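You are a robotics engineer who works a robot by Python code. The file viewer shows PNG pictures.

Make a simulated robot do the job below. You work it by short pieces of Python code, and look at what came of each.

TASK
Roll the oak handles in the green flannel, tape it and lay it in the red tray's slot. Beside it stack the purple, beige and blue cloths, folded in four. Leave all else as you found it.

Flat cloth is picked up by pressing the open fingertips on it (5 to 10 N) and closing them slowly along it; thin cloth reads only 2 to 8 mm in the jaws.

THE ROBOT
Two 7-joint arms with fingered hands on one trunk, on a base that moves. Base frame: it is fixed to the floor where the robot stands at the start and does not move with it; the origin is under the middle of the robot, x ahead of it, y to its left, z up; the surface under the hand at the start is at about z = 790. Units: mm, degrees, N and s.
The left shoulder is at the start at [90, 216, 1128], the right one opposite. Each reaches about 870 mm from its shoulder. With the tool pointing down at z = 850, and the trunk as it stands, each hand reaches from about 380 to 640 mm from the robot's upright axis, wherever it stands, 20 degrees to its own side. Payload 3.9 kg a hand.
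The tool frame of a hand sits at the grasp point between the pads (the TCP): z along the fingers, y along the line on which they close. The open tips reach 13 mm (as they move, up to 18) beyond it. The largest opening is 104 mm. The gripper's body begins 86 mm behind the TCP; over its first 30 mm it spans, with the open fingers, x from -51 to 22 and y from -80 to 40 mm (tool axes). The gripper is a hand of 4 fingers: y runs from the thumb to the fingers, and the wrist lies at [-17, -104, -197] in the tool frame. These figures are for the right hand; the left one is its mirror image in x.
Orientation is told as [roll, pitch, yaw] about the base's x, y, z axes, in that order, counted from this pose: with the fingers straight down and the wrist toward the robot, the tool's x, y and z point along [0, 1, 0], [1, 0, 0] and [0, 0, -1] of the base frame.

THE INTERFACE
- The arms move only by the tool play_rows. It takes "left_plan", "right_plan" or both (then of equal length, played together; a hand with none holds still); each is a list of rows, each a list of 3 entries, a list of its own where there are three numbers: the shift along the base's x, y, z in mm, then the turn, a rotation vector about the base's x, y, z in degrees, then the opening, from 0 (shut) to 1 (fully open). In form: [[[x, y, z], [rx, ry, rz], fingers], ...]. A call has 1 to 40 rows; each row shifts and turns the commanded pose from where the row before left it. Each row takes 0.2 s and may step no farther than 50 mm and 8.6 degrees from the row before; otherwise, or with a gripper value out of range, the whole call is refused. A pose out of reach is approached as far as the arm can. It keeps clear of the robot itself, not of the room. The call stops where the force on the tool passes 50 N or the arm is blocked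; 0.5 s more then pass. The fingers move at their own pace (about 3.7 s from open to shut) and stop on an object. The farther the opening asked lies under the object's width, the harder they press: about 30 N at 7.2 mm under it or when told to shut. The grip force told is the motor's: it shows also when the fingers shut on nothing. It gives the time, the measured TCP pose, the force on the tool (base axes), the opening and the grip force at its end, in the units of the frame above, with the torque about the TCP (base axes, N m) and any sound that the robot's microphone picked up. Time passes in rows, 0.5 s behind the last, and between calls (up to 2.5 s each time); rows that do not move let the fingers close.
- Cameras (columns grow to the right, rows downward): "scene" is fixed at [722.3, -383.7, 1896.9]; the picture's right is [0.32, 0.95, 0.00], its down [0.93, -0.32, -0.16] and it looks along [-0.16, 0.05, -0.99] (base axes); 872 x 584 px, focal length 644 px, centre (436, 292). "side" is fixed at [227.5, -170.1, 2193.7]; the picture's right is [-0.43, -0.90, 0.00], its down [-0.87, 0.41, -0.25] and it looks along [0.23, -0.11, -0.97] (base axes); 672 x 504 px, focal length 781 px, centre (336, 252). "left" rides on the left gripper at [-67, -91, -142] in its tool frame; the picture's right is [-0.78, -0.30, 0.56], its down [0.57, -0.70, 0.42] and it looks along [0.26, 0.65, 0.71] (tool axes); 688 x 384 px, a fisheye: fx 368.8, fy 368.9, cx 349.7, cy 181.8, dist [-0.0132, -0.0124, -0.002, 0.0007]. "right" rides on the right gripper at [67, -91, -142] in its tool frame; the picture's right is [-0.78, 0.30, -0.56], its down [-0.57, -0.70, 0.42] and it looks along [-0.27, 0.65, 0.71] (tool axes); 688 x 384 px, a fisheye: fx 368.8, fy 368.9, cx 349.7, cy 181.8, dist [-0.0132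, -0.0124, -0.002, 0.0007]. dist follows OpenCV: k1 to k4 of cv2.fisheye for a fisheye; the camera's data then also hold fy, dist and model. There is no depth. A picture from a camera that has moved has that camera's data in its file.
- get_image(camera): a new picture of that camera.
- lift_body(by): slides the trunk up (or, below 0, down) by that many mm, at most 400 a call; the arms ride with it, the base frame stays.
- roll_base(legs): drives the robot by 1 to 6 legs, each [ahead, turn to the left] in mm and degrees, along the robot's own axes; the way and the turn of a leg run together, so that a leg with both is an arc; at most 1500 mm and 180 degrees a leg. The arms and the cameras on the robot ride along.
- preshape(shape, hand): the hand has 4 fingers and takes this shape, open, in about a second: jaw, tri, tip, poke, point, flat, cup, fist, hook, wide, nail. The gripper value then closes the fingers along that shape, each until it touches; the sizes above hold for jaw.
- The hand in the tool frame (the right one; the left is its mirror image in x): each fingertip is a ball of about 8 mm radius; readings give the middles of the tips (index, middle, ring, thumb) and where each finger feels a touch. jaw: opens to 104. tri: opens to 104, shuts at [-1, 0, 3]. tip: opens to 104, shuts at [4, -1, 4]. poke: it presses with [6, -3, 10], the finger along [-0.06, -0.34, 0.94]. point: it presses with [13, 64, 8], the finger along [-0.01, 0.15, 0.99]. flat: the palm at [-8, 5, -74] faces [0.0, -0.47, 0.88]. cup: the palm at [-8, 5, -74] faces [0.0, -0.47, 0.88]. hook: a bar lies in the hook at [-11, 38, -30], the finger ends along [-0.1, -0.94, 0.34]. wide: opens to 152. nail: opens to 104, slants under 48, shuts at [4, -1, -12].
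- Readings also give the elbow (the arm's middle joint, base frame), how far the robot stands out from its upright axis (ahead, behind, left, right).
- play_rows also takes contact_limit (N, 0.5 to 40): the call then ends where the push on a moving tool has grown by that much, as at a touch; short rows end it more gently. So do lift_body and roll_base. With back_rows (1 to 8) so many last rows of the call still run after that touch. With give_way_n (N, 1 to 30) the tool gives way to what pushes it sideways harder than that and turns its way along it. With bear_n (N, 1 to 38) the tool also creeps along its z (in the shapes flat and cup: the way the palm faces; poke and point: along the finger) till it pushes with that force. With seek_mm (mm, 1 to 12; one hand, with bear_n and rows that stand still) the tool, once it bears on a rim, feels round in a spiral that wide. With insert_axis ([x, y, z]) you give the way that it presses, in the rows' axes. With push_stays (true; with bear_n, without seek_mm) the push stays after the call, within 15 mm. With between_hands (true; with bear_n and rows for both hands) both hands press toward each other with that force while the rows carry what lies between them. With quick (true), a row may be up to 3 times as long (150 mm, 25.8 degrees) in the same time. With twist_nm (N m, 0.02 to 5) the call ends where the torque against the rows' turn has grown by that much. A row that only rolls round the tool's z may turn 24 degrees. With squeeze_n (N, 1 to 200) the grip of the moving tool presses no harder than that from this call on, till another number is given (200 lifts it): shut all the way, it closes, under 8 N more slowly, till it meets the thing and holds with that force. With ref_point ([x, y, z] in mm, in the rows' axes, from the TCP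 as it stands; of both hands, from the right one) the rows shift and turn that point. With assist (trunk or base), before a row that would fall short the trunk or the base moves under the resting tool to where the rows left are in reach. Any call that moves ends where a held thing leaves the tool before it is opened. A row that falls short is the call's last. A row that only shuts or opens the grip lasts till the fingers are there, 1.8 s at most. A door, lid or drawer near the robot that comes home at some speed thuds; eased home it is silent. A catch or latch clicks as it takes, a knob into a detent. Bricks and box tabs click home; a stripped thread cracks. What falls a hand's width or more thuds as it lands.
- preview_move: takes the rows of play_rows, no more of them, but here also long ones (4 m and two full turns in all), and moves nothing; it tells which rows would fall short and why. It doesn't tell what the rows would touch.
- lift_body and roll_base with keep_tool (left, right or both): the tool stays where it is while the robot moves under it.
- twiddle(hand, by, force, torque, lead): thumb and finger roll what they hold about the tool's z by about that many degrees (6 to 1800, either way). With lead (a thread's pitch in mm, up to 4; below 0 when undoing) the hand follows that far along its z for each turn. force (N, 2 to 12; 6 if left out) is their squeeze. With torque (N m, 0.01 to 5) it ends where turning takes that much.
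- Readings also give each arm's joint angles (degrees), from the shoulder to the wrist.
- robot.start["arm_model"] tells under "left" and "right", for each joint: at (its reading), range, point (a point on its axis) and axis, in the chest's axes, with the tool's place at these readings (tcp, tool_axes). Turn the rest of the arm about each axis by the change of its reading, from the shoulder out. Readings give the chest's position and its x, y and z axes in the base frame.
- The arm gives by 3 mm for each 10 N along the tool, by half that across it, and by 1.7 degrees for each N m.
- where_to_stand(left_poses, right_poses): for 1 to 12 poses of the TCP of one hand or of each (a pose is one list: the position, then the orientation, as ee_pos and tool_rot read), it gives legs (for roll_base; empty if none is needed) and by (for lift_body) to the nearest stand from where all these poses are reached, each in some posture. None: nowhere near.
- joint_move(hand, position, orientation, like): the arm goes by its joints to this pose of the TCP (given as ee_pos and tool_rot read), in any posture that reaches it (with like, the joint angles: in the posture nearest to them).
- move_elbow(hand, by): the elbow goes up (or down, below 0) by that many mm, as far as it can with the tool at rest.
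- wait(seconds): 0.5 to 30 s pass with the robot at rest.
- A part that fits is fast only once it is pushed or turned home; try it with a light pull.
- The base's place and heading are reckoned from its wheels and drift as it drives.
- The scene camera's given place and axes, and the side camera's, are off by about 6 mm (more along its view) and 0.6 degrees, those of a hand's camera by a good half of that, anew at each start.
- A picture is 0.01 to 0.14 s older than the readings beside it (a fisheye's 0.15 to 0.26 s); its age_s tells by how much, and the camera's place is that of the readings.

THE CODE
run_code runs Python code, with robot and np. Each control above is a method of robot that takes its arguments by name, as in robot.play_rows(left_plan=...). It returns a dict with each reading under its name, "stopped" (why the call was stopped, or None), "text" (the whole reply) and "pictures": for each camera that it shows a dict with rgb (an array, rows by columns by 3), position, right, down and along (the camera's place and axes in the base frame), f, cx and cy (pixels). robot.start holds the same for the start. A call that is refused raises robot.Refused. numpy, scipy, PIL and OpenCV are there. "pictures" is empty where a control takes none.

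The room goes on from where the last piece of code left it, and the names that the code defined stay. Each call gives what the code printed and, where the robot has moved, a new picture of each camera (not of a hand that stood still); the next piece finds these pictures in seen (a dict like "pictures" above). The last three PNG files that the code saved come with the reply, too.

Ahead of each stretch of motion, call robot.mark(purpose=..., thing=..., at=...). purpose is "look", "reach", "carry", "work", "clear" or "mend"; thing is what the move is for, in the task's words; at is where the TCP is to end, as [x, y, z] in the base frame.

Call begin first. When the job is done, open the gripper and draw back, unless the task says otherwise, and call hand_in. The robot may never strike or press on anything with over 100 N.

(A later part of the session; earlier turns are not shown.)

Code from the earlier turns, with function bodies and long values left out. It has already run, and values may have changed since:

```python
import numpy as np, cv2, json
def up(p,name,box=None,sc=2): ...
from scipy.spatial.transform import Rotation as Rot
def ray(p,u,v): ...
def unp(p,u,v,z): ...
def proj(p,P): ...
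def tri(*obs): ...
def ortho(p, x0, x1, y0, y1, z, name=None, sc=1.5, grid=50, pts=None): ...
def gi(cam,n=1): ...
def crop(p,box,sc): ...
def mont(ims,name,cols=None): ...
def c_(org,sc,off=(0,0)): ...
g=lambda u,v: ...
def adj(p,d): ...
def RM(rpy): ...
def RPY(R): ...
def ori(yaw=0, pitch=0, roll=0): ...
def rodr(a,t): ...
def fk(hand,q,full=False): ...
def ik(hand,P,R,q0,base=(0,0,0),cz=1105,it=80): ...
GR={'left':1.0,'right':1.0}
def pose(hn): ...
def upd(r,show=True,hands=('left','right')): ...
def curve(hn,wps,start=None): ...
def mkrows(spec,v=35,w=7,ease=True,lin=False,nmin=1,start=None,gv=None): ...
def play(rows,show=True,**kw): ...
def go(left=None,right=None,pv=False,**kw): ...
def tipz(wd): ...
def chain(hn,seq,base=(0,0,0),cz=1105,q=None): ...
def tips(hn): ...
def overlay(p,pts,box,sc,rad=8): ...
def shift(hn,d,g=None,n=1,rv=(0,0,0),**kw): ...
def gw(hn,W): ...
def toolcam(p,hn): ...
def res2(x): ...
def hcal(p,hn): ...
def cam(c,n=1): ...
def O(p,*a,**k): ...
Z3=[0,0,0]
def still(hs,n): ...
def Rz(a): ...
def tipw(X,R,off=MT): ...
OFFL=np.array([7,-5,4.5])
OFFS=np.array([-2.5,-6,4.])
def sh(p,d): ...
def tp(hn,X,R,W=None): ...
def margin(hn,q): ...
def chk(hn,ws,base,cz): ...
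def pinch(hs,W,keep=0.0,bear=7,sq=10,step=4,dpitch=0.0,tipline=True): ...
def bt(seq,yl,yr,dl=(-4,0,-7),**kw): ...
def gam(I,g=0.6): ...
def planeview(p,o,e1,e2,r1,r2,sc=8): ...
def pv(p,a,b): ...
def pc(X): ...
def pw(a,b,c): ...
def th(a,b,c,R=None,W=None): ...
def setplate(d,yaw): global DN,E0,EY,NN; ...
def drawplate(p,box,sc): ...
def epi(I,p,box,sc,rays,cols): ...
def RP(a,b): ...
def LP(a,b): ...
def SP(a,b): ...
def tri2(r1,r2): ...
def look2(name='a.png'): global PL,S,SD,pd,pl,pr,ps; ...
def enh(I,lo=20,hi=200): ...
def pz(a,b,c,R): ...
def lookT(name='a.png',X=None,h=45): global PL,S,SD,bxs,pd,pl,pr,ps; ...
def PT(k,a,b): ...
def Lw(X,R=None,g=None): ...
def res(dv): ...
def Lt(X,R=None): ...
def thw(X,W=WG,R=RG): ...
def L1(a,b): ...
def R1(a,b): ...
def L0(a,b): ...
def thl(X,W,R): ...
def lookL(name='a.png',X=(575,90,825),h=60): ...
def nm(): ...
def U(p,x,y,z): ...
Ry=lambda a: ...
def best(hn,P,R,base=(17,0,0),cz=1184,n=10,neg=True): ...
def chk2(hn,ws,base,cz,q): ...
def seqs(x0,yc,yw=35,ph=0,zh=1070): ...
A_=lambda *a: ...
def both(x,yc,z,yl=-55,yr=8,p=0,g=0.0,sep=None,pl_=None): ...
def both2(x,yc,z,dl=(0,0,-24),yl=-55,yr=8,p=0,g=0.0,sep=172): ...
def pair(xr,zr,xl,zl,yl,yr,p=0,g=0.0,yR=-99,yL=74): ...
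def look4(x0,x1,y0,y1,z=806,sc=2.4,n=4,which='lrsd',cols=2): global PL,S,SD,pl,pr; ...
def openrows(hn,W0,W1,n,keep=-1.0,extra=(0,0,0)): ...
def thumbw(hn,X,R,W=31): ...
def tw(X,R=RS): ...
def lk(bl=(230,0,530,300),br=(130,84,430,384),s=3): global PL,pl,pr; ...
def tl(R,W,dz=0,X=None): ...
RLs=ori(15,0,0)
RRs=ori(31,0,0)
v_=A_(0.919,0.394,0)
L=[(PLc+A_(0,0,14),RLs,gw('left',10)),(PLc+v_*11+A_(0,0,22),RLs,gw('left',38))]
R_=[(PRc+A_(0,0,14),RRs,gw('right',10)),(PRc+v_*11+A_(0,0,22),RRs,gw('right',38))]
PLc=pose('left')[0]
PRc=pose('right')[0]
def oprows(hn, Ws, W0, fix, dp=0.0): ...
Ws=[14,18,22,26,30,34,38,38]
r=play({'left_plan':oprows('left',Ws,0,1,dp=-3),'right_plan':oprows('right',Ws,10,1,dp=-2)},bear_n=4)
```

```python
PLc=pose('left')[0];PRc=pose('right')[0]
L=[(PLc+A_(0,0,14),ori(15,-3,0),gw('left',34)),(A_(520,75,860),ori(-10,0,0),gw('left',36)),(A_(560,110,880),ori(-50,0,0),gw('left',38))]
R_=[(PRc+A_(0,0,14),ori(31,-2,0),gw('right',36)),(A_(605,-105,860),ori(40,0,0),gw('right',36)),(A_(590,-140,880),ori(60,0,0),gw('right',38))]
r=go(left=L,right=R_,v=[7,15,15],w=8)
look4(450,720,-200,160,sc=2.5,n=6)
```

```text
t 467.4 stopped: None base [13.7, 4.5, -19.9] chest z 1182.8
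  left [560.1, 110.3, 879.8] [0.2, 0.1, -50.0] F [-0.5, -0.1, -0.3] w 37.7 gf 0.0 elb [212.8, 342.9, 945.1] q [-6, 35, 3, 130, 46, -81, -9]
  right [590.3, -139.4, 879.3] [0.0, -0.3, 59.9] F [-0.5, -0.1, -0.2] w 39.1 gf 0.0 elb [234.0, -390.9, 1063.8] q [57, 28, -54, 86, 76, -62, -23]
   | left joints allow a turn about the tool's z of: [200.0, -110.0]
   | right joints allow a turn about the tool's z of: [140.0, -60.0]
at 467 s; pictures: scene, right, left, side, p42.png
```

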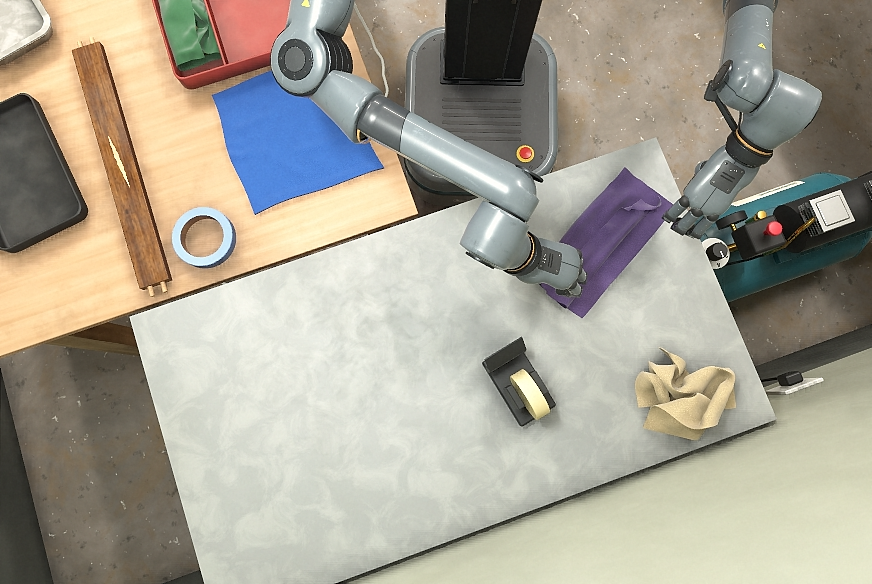

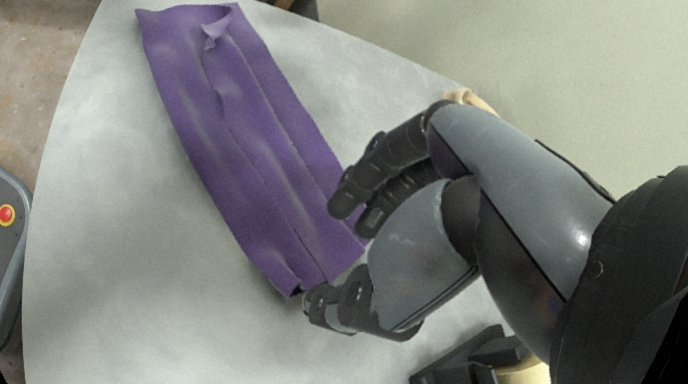

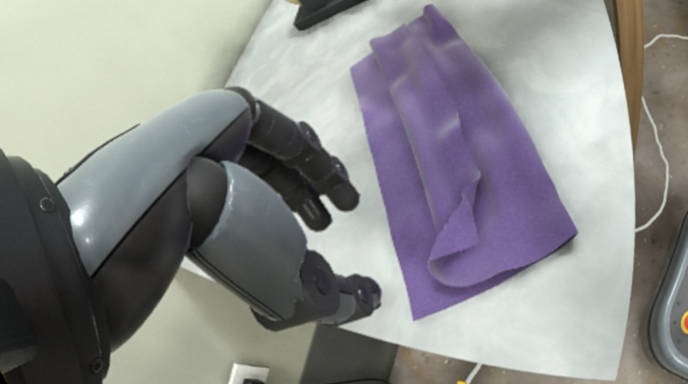

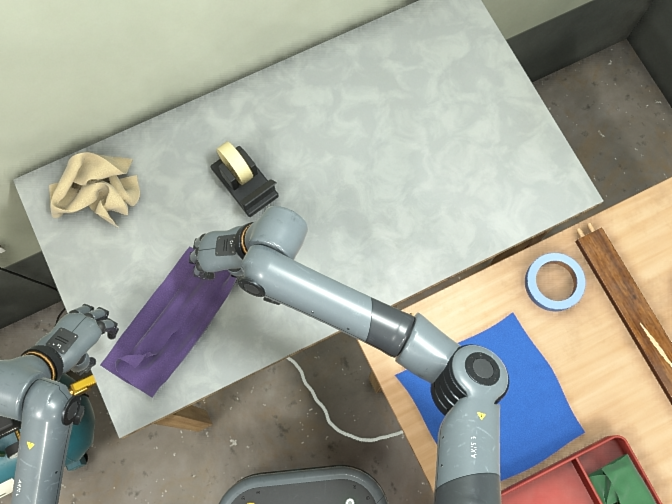

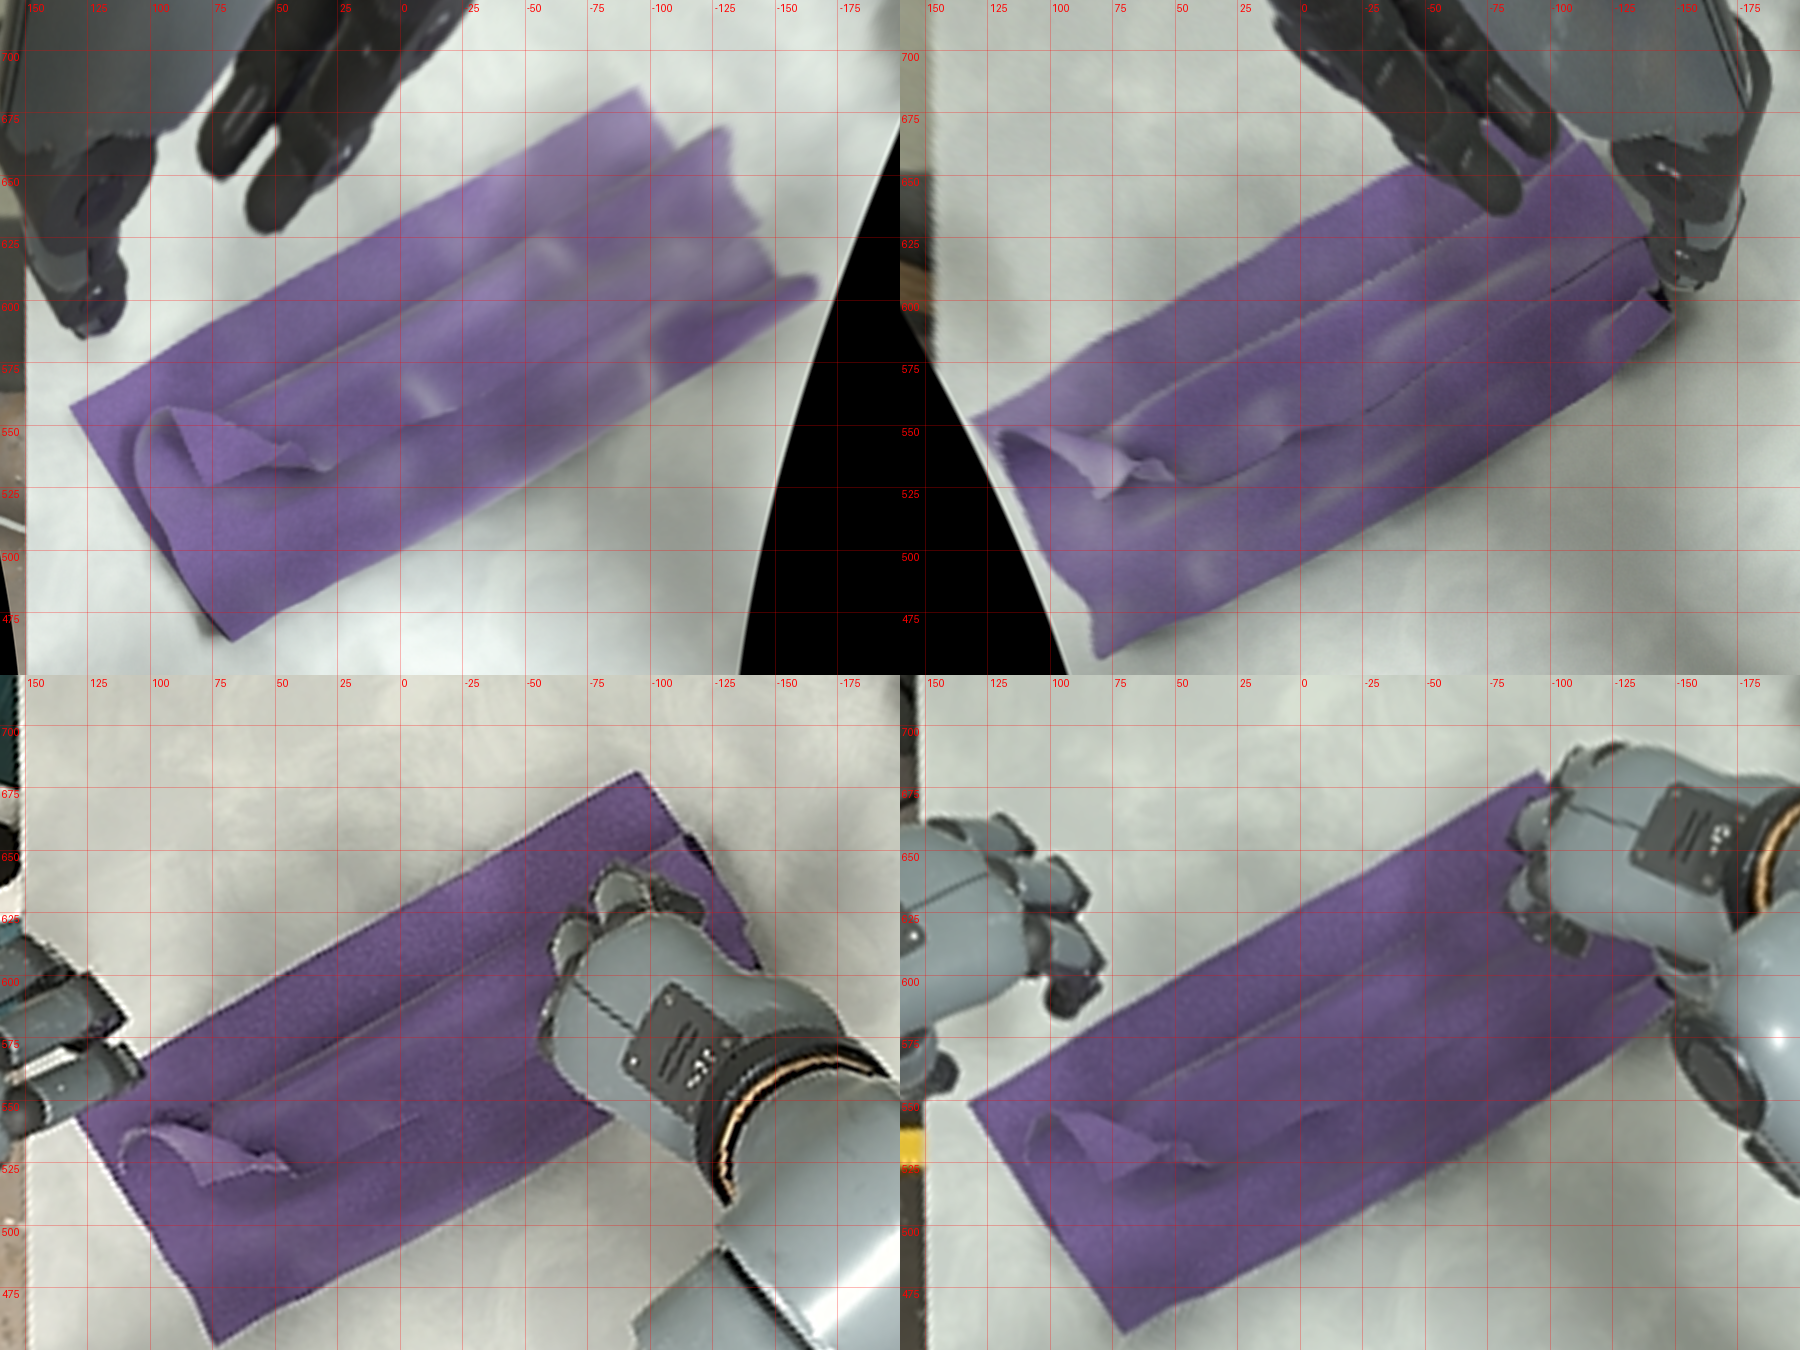

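```python
Rq=ori(-57,0,0)
L=[(A_(545,190,905),ori(-65,-8,0),None),(A_(560,285,925),ori(-85,-15,0),None),(A_(565,300,925),ori(-90,-18,0),None)]
R_=[(A_(570,-100,880),ori(15,0,0),gw('right',55)),(A_(545,-45,865),ori(-40,0,0),gw('right',76)),(A_(537,-31,836),Rq,gw('right',80))]
go(left=L,right=R_,v=25,w=8,pv=True)
go(right=R_+[(A_(537,-31,819),Rq,None),(A_(555,45,819),ori(-28,0,0),None),(A_(572,122,819),ori(0,0,0),None)],v=25,w=8,pv=True)
print(best('right',(537,-31,819),Rq,(14,4,-20)),best('right',(572,122,819),ori(0,0,0),(14,4,-20)))
```

```text
17 rows: every row is in reach
left fingertips at the last pose, as now bent (base frame): [[556.0, 274.0, 929.0], [576.0, 273.0, 930.0], [597.0, 274.0, 933.0], [565.0, 326.0, 914.0]]
right fingertips at the last pose, as now bent (base frame): [[559.0, -49.0, 832.0], [542.0, -60.0, 832.0], [525.0, -71.0, 836.0], [522.0, -8.0, 833.0]]
24 rows: right hand would fall short: row 23, 24 (row 23: the arm would meet the other arm; short by 19.0 mm and 7.0 degrees; the last pose is in reach with the trunk moved by 50.0 mm; with assist the robot looks for a place from which the rows are in reach)
right fingertips at the last pose, as now bent (base frame): [[599.0, 131.0, 815.0], [599.0, 111.0, 815.0], [599.0, 90.0, 819.0], [544.0, 122.0, 816.0]]
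(np.float64(12.0), [64, 0, -82, 76, 32, -103, 126], [275, -244, 1052]) (np.float64(13.0), [72, -10, -89, 64, 33, -66, 84], [285, -187, 1080])
at 467 s; pictures: scene, side
```

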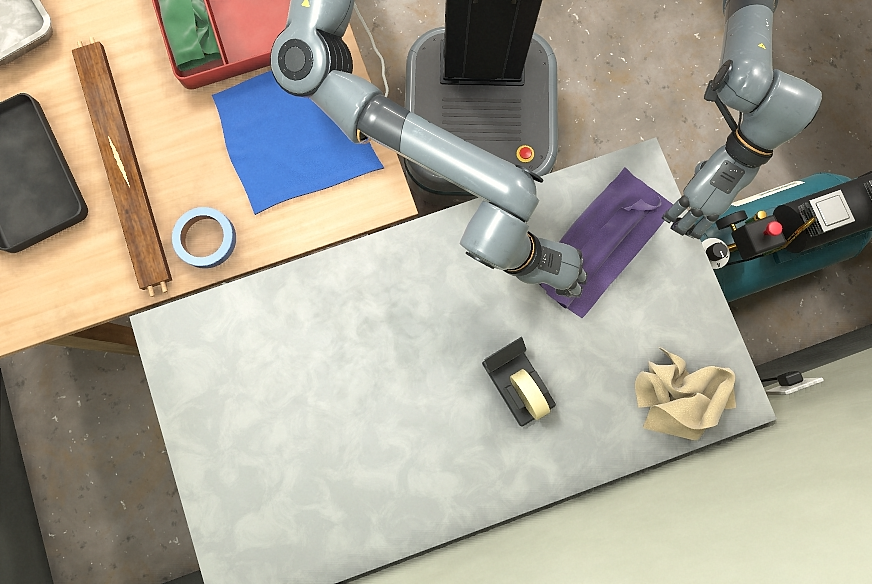

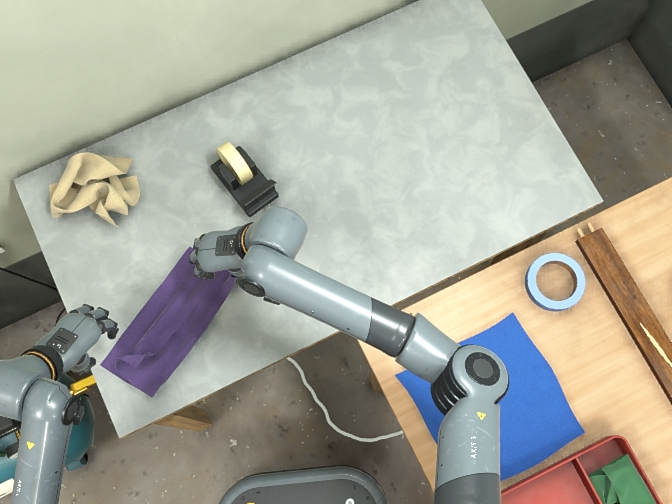

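```python
robot.mark(purpose="mend",thing="purple cloth's hem, dropped open over the table edge",at=[572,122,819])
L=[(A_(550,180,900),ori(-62,-8,0),None),(A_(560,260,920),ori(-82,-15,0),None),(A_(562,278,920),ori(-88,-18,0),None)]
r=go(left=L,right=R_,v=25,w=8)
r=play(still(['right'],9),bear_n=4)
look4(430,720,-200,160,sc=2.3,n=4,which='rs')
print(tips('right'))
go(right=[(A_(552,45,pose('right')[0][2]),ori(-28,0,0),None),(A_(572,122,pose('right')[0][2]),ori(1,0,0),None)],v=14,w=5,pv=True)
```

```text
t 471.3 stopped: None base [13.7, 4.5, -19.9] chest z 1182.8
  left [561.7, 278.8, 919.6] [-0.2, -18.0, -87.9] F [-0.3, -0.1, -0.1] w 37.7 gf 0.1 elb [229.9, 400.0, 1000.0] q [-7, 48, 33, 99, 104, -100, -67]
  right [537.3, -30.9, 835.4] [0.2, 0.0, -57.0] F [-0.1, -0.3, 0.1] w 78.4 gf 0.1 elb [248.8, -226.1, 1009.1] q [53, -6, -71, 75, 14, -109, 115]
   | left joints allow a turn about the tool's z of: [120.0, -210.0]
   | right joints allow a turn about the tool's z of: [30.0, -200.0]
t 473.4 stopped: None base [13.7, 4.5, -19.9] chest z 1182.8
  right [537.0, -30.3, 821.0] [0.2, 0.1, -56.9] F [-0.2, -0.2, -0.2] w 78.4 gf 0.0 elb [246.1, -223.9, 1005.1] q [52, -6, -72, 73, 13, -107, 115]
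   | left_mean force: [-0.28, -0.27, -0.2]
   | right_mean force: [-0.2, -0.23, -0.22]
   | right joints allow a turn about the tool's z of: [10.0, -190.0]
[[571.63410132 -64.1772532  817.15412669]
 [553.36855319 -76.44195243 816.8768104 ]
 [535.39615032 -89.00262363 821.19911001]
 [510.30196218  10.67516153 817.88537093]]
14 rows: every row is in reach
right fingertips at the last pose, as now bent (base frame): [[619.0, 133.0, 817.0], [620.0, 111.0, 817.0], [620.0, 88.0, 821.0], [523.0, 120.0, 818.0]]
at 473 s; pictures: scene, right, left, side, p43.png
```

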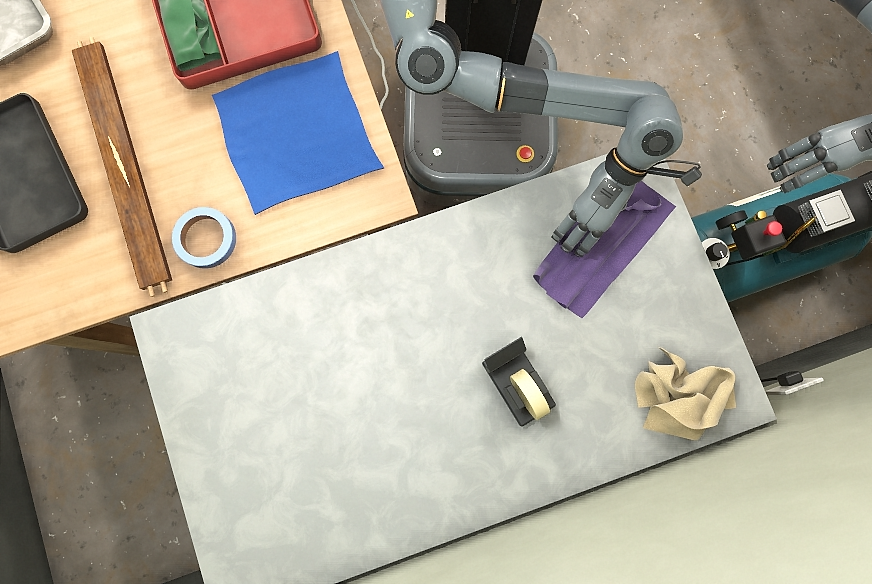

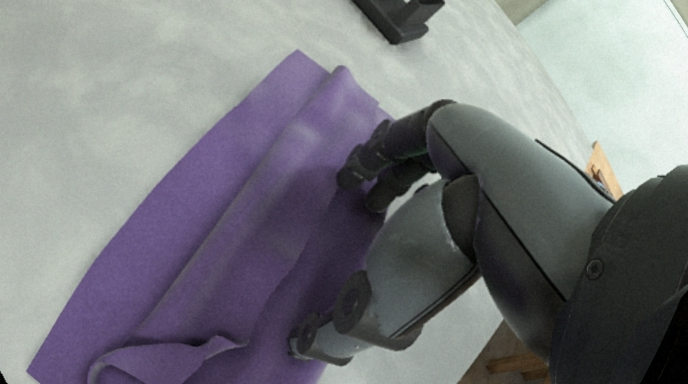

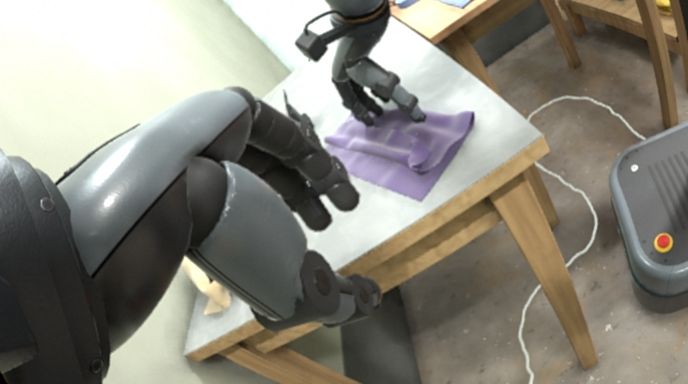

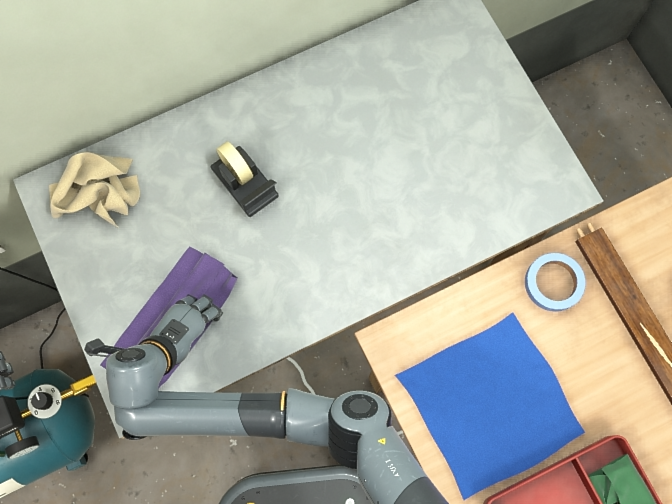

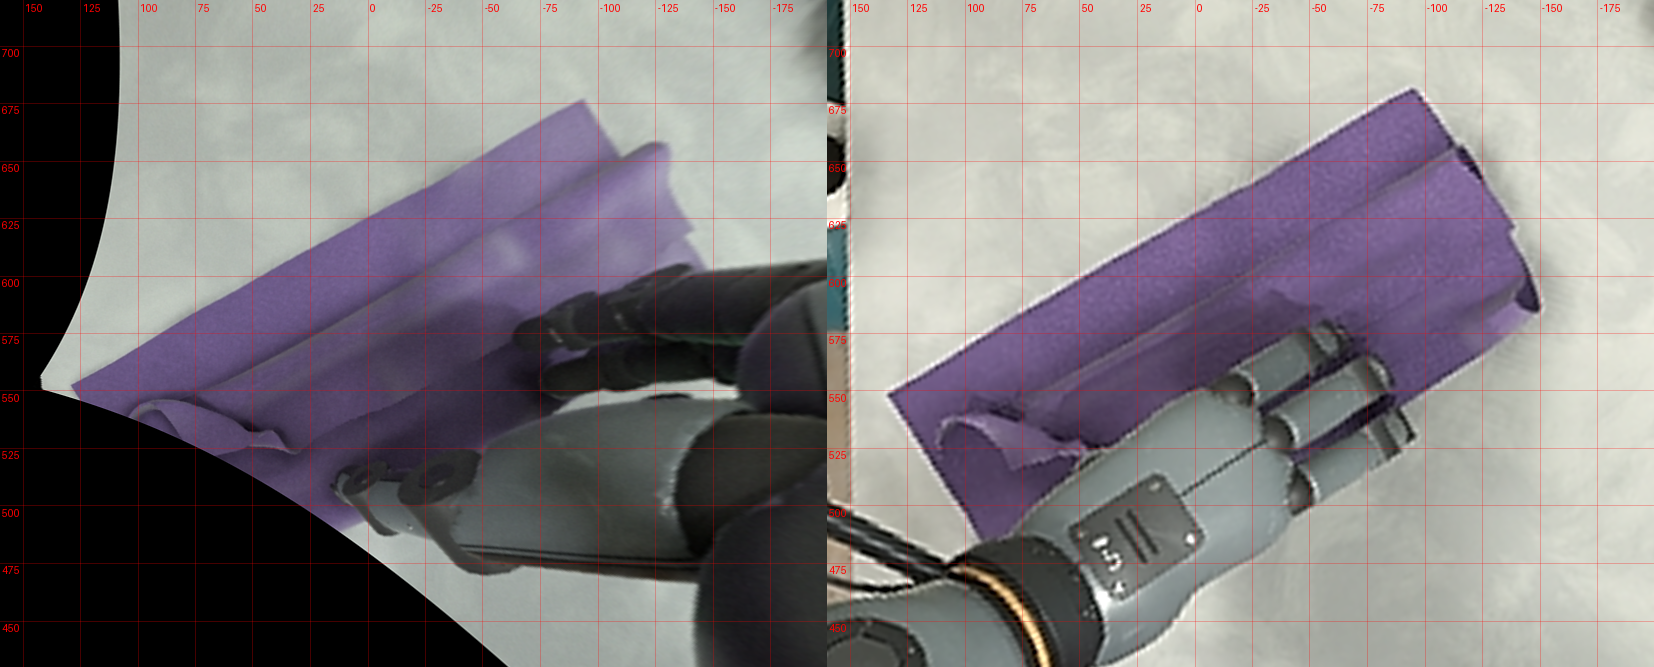

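```python
r=play(still(['right'],4),bear_n=5)
z=pose('right')[0][2]
r=go(right=[(A_(560,45,z),ori(-28,0,0),None),(A_(578,121,z),ori(1,0,0),None)],v=14,w=5,bear_n=5)
pr=cam('right',6);pl=cam('left',6);S=sh(cam('scene',6),OFFS)
mont([gam(crop(pl,(280,20,560,300),3),0.8),gam(crop(pr,(0,30,400,384),2.4),0.7)],nm(),2)
```

```text
t 474.5 stopped: None base [13.7, 4.5, -19.9] chest z 1182.9
  right [537.1, -30.7, 816.9] [0.3, -0.4, -56.9] F [-0.7, -0.1, 4.4] w 78.4 gf 0.1 elb [246.1, -222.9, 1005.0] q [52, -6, -72, 72, 13, -107, 115]
   | left_mean force: [-0.3, -0.28, -0.18]
   | right_mean force: [-0.55, -0.16, 2.21]
   | right joints allow a turn about the tool's z of: [10.0, -190.0]
t 477.8 stopped: None base [13.7, 4.5, -19.9] chest z 1182.9
  right [578.3, 120.0, 817.4] [-0.5, 0.0, 0.8] F [-1.2, -1.3, 5.2] w 78.2 gf 0.0 elb [268.0, -177.1, 1046.1] q [63, -15, -79, 59, 22, -69, 75]
   | right joints allow a turn about the tool's z of: [0.0, -80.0]
at 478 s; pictures: scene, right, side, p44.png
```

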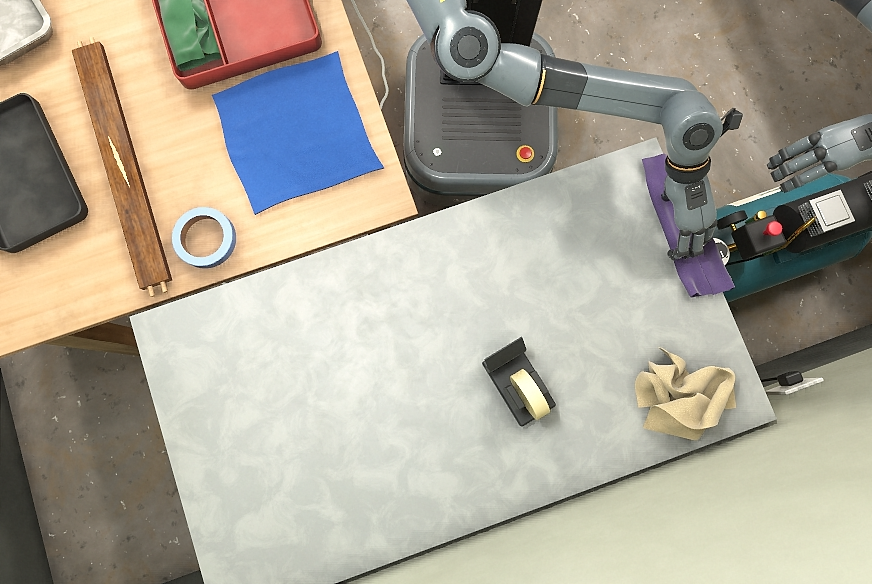

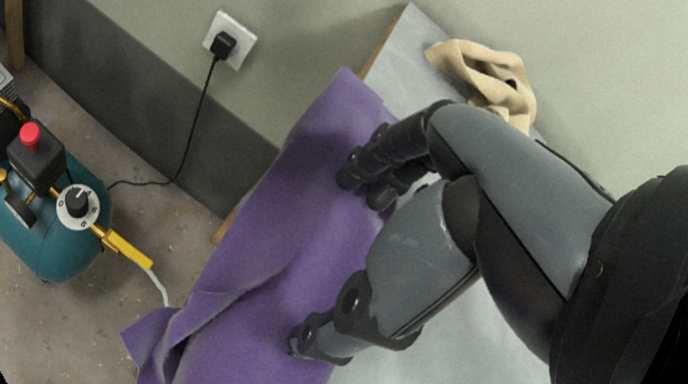

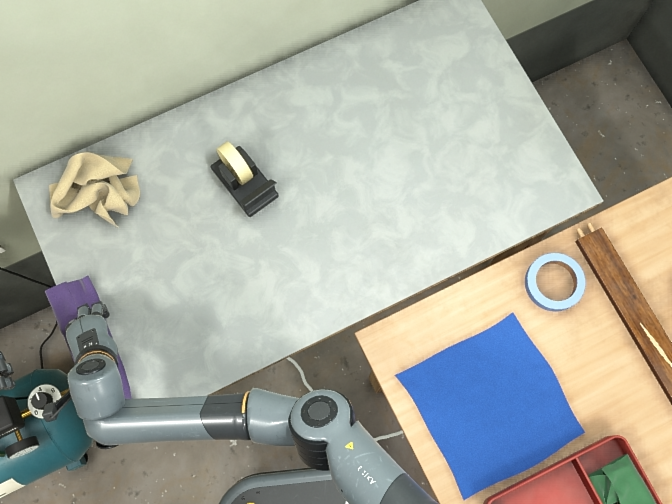

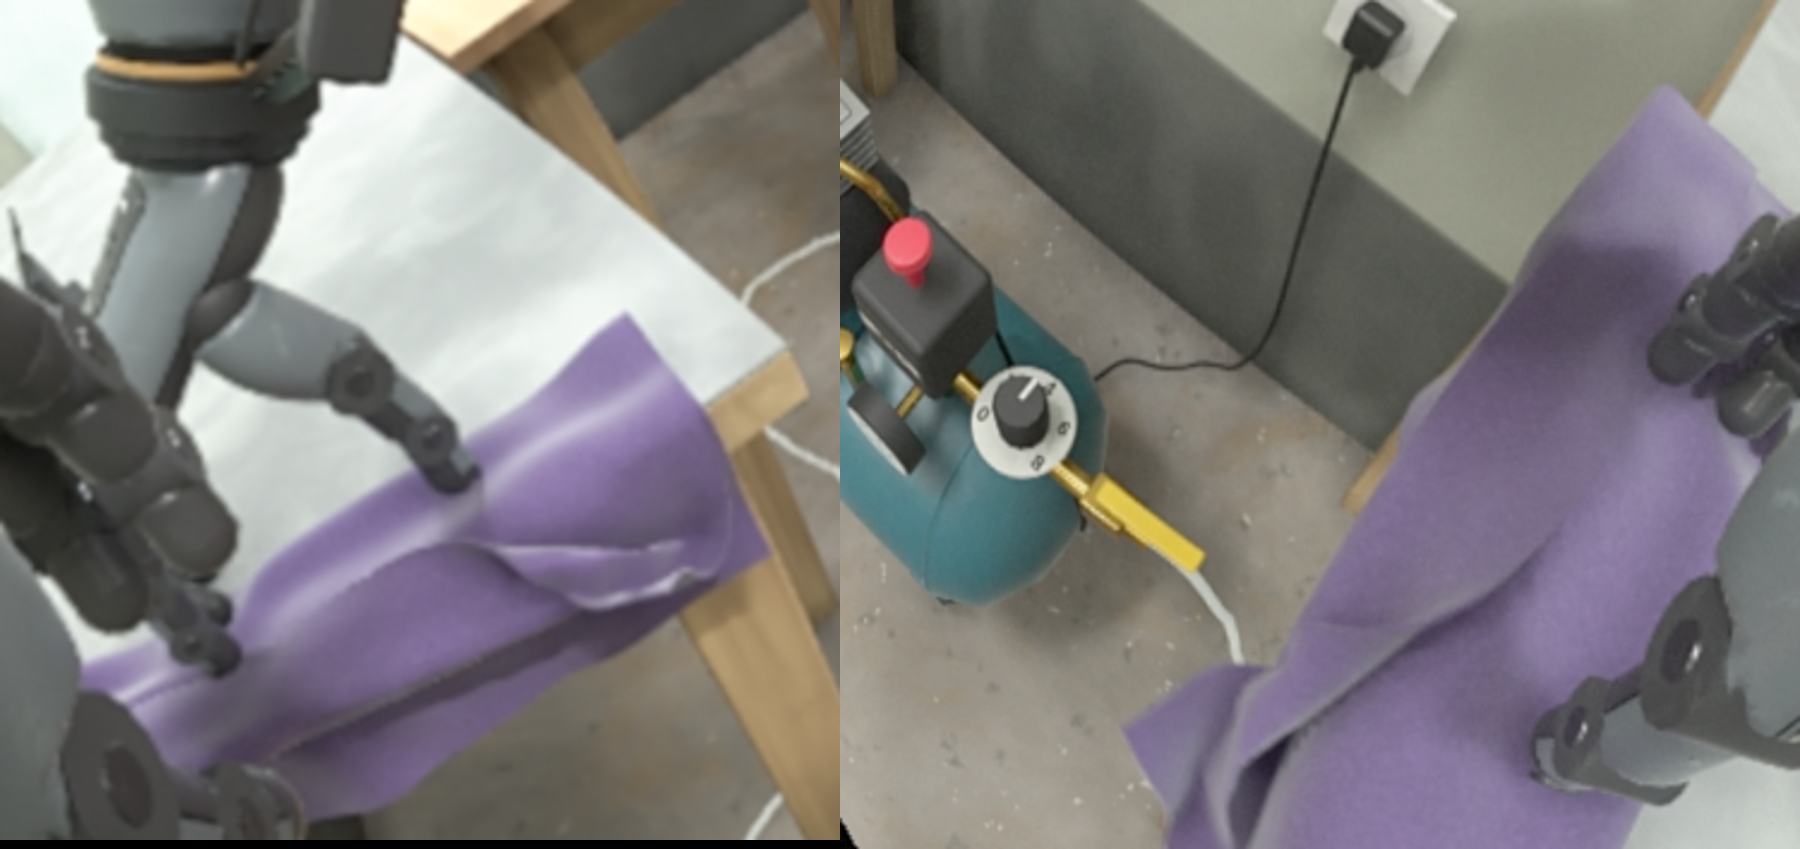

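```python
r=play({'right_plan':[[[0,5,0],Z3,GR['right']]]*3+[[Z3,Z3,GR['right']]]*3},bear_n=5)
print(tips('right'))
pr=cam('right',6);pl=cam('left',6);S=sh(cam('scene',6),OFFS)
mont([gam(crop(pl,(280,20,560,300),3),0.8),gam(crop(pr,(0,30,400,384),2.4),0.7)],nm(),2)
```

```text
t 480.2 stopped: None base [13.7, 4.5, -19.9] chest z 1183.3
  right [578.6, 135.3, 817.8] [-0.1, -0.1, 0.8] F [0.6, -1.1, 4.6] w 80.0 gf 0.2 elb [277.9, -166.9, 1070.0] q [70, -16, -86, 57, 30, -66, 80]
   | left_mean force: [-0.47, -0.1, -0.2]
   | right_mean force: [0.27, -1.26, 4.92]
   | right joints allow a turn about the tool's z of: [0.0, -70.0]
[[626.95169518 146.76904075 813.7658114 ]
 [627.96275686 124.57980654 813.10578149]
 [627.36074492 102.57836574 818.34259202]
 [529.71050352 134.61174389 814.51466319]]
at 481 s; pictures: scene, right, side, p45.png
```

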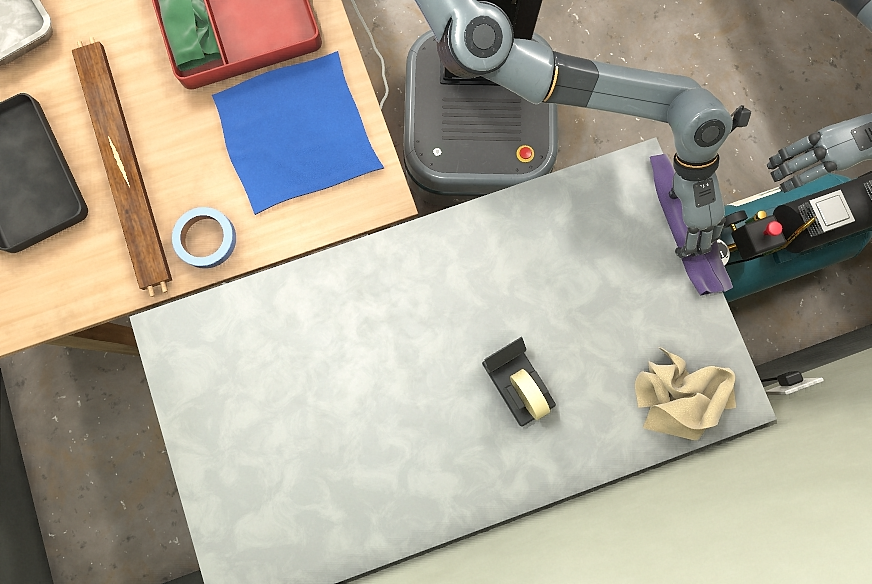

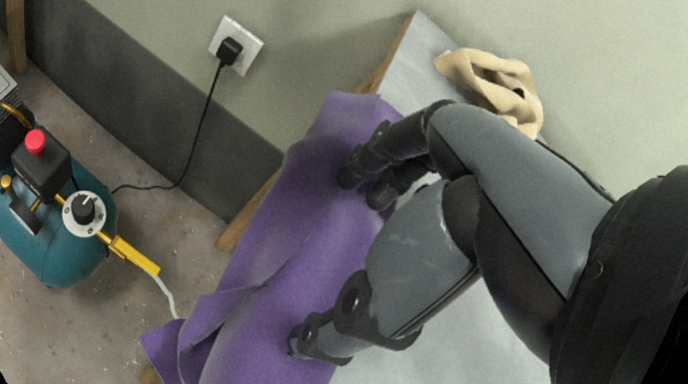

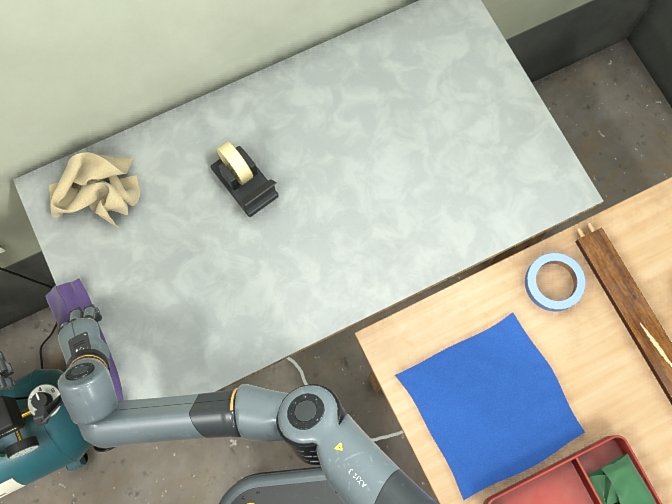

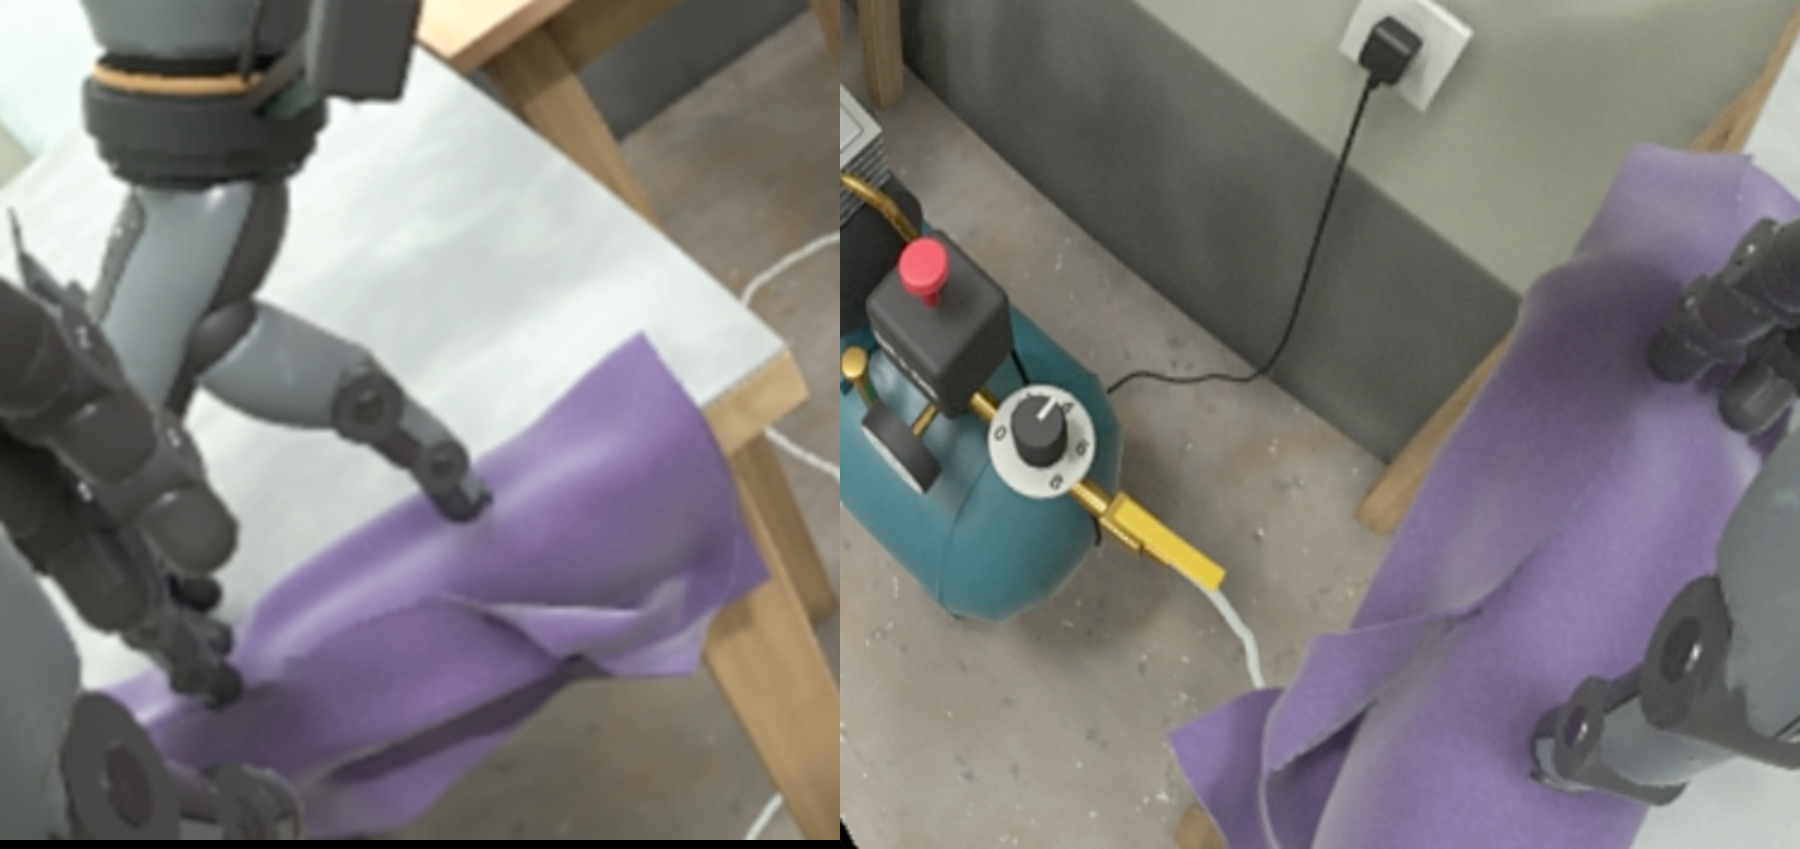

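```python
pr=cam('right',24);pl=cam('left',24);S=sh(cam('scene',16),OFFS);SD=sh(cam('side',16),OFFS)
mont([enh(crop(pl,(300,190,440,310),6.5),1,99),enh(crop(pr,(250,80,410,290),4.5),1,99)],nm(),2)
mont([gam(crop(S,(660,200,760,310),8),0.7),gam(crop(SD,(30,265,120,345),9),0.7)],nm(),2)
```

```text
at 483 s; pictures: p46.png, p47.png
```

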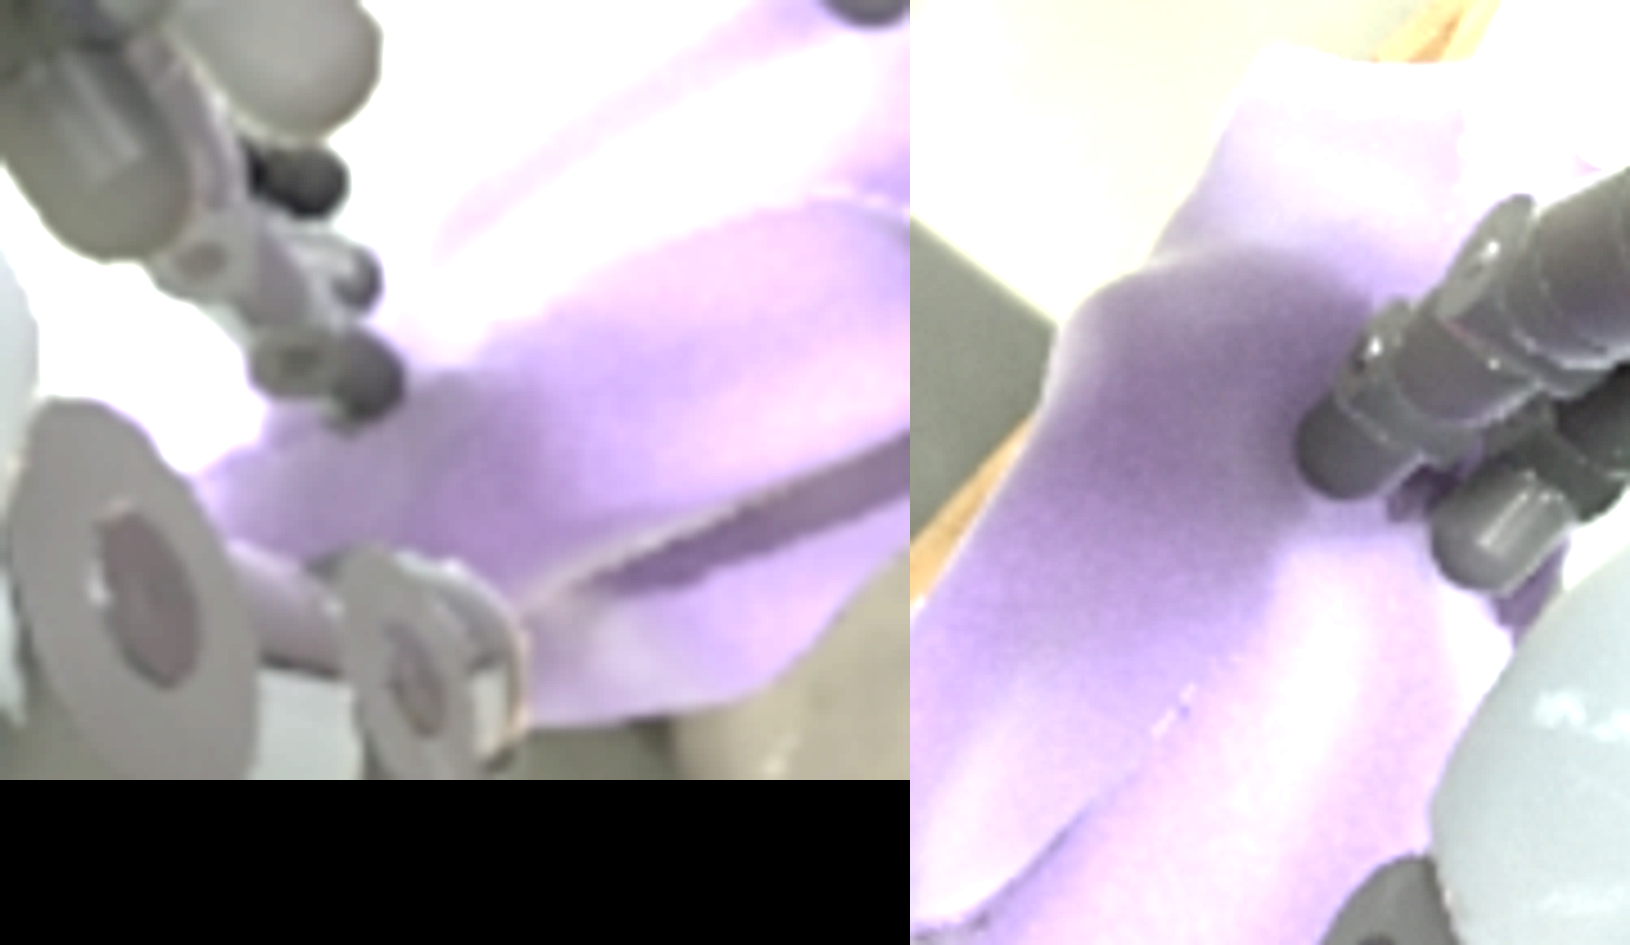

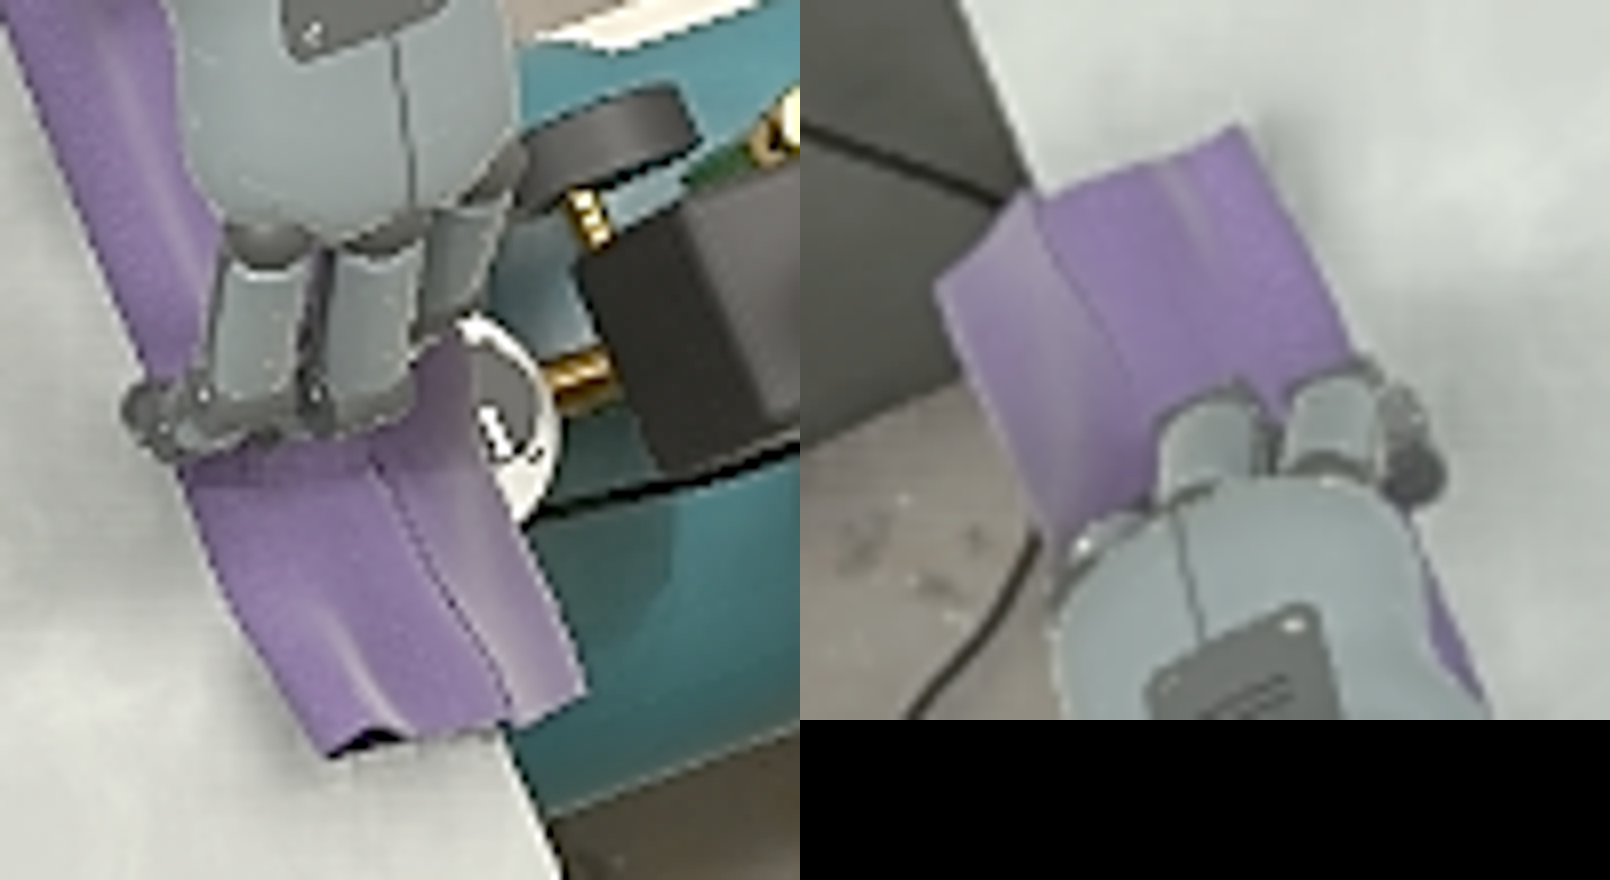

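```python
P,R=pose('right');ax=A_(0.995,-0.10,0);c=A_(579,129.6,807)
Q=Rot.from_rotvec(ax*11.5,degrees=True).as_matrix()
w=(c+Q@(P-c),Q@R,None)
rows=mkrows({'right':[w]},w=3,ease=False);rows['right_plan']+=[[Z3,Z3,GR['right']]]*4
r=play(rows,bear_n=5)
print(tips('right'))
pr=cam('right',6);pl=cam('left',6);S=sh(cam('scene',6),OFFS)
mont([gam(crop(pl,(280,80,560,360),3),0.8),gam(crop(pr,(0,30,400,384),2.4),0.7)],nm(),2)
```

```text
t 484.6 stopped: None base [13.7, 4.5, -19.9] chest z 1183.3
  right [578.4, 133.4, 819.2] [11.2, -1.3, 0.8] F [0.0, -0.9, 6.0] w 78.2 gf 0.1 elb [275.8, -210.0, 1049.8] q [64, -8, -83, 66, 25, -59, 85]
   | left_mean force: [-0.39, -0.13, -0.24]
   | right_mean force: [-0.09, -0.6, 5.38]
   | right_touch: [-, -, [-38.1, 49.6, 8.9], -]
   | right joints allow a turn about the tool's z of: [10.0, -50.0]
[[626.76740188 145.46716716 818.3766458 ]
 [627.35972363 123.83404483 814.40333821]
 [627.27966828 101.23773577 814.20232175]
 [529.57988344 133.33990879 814.95234086]]
at 485 s; pictures: scene, right, side, p48.png
```

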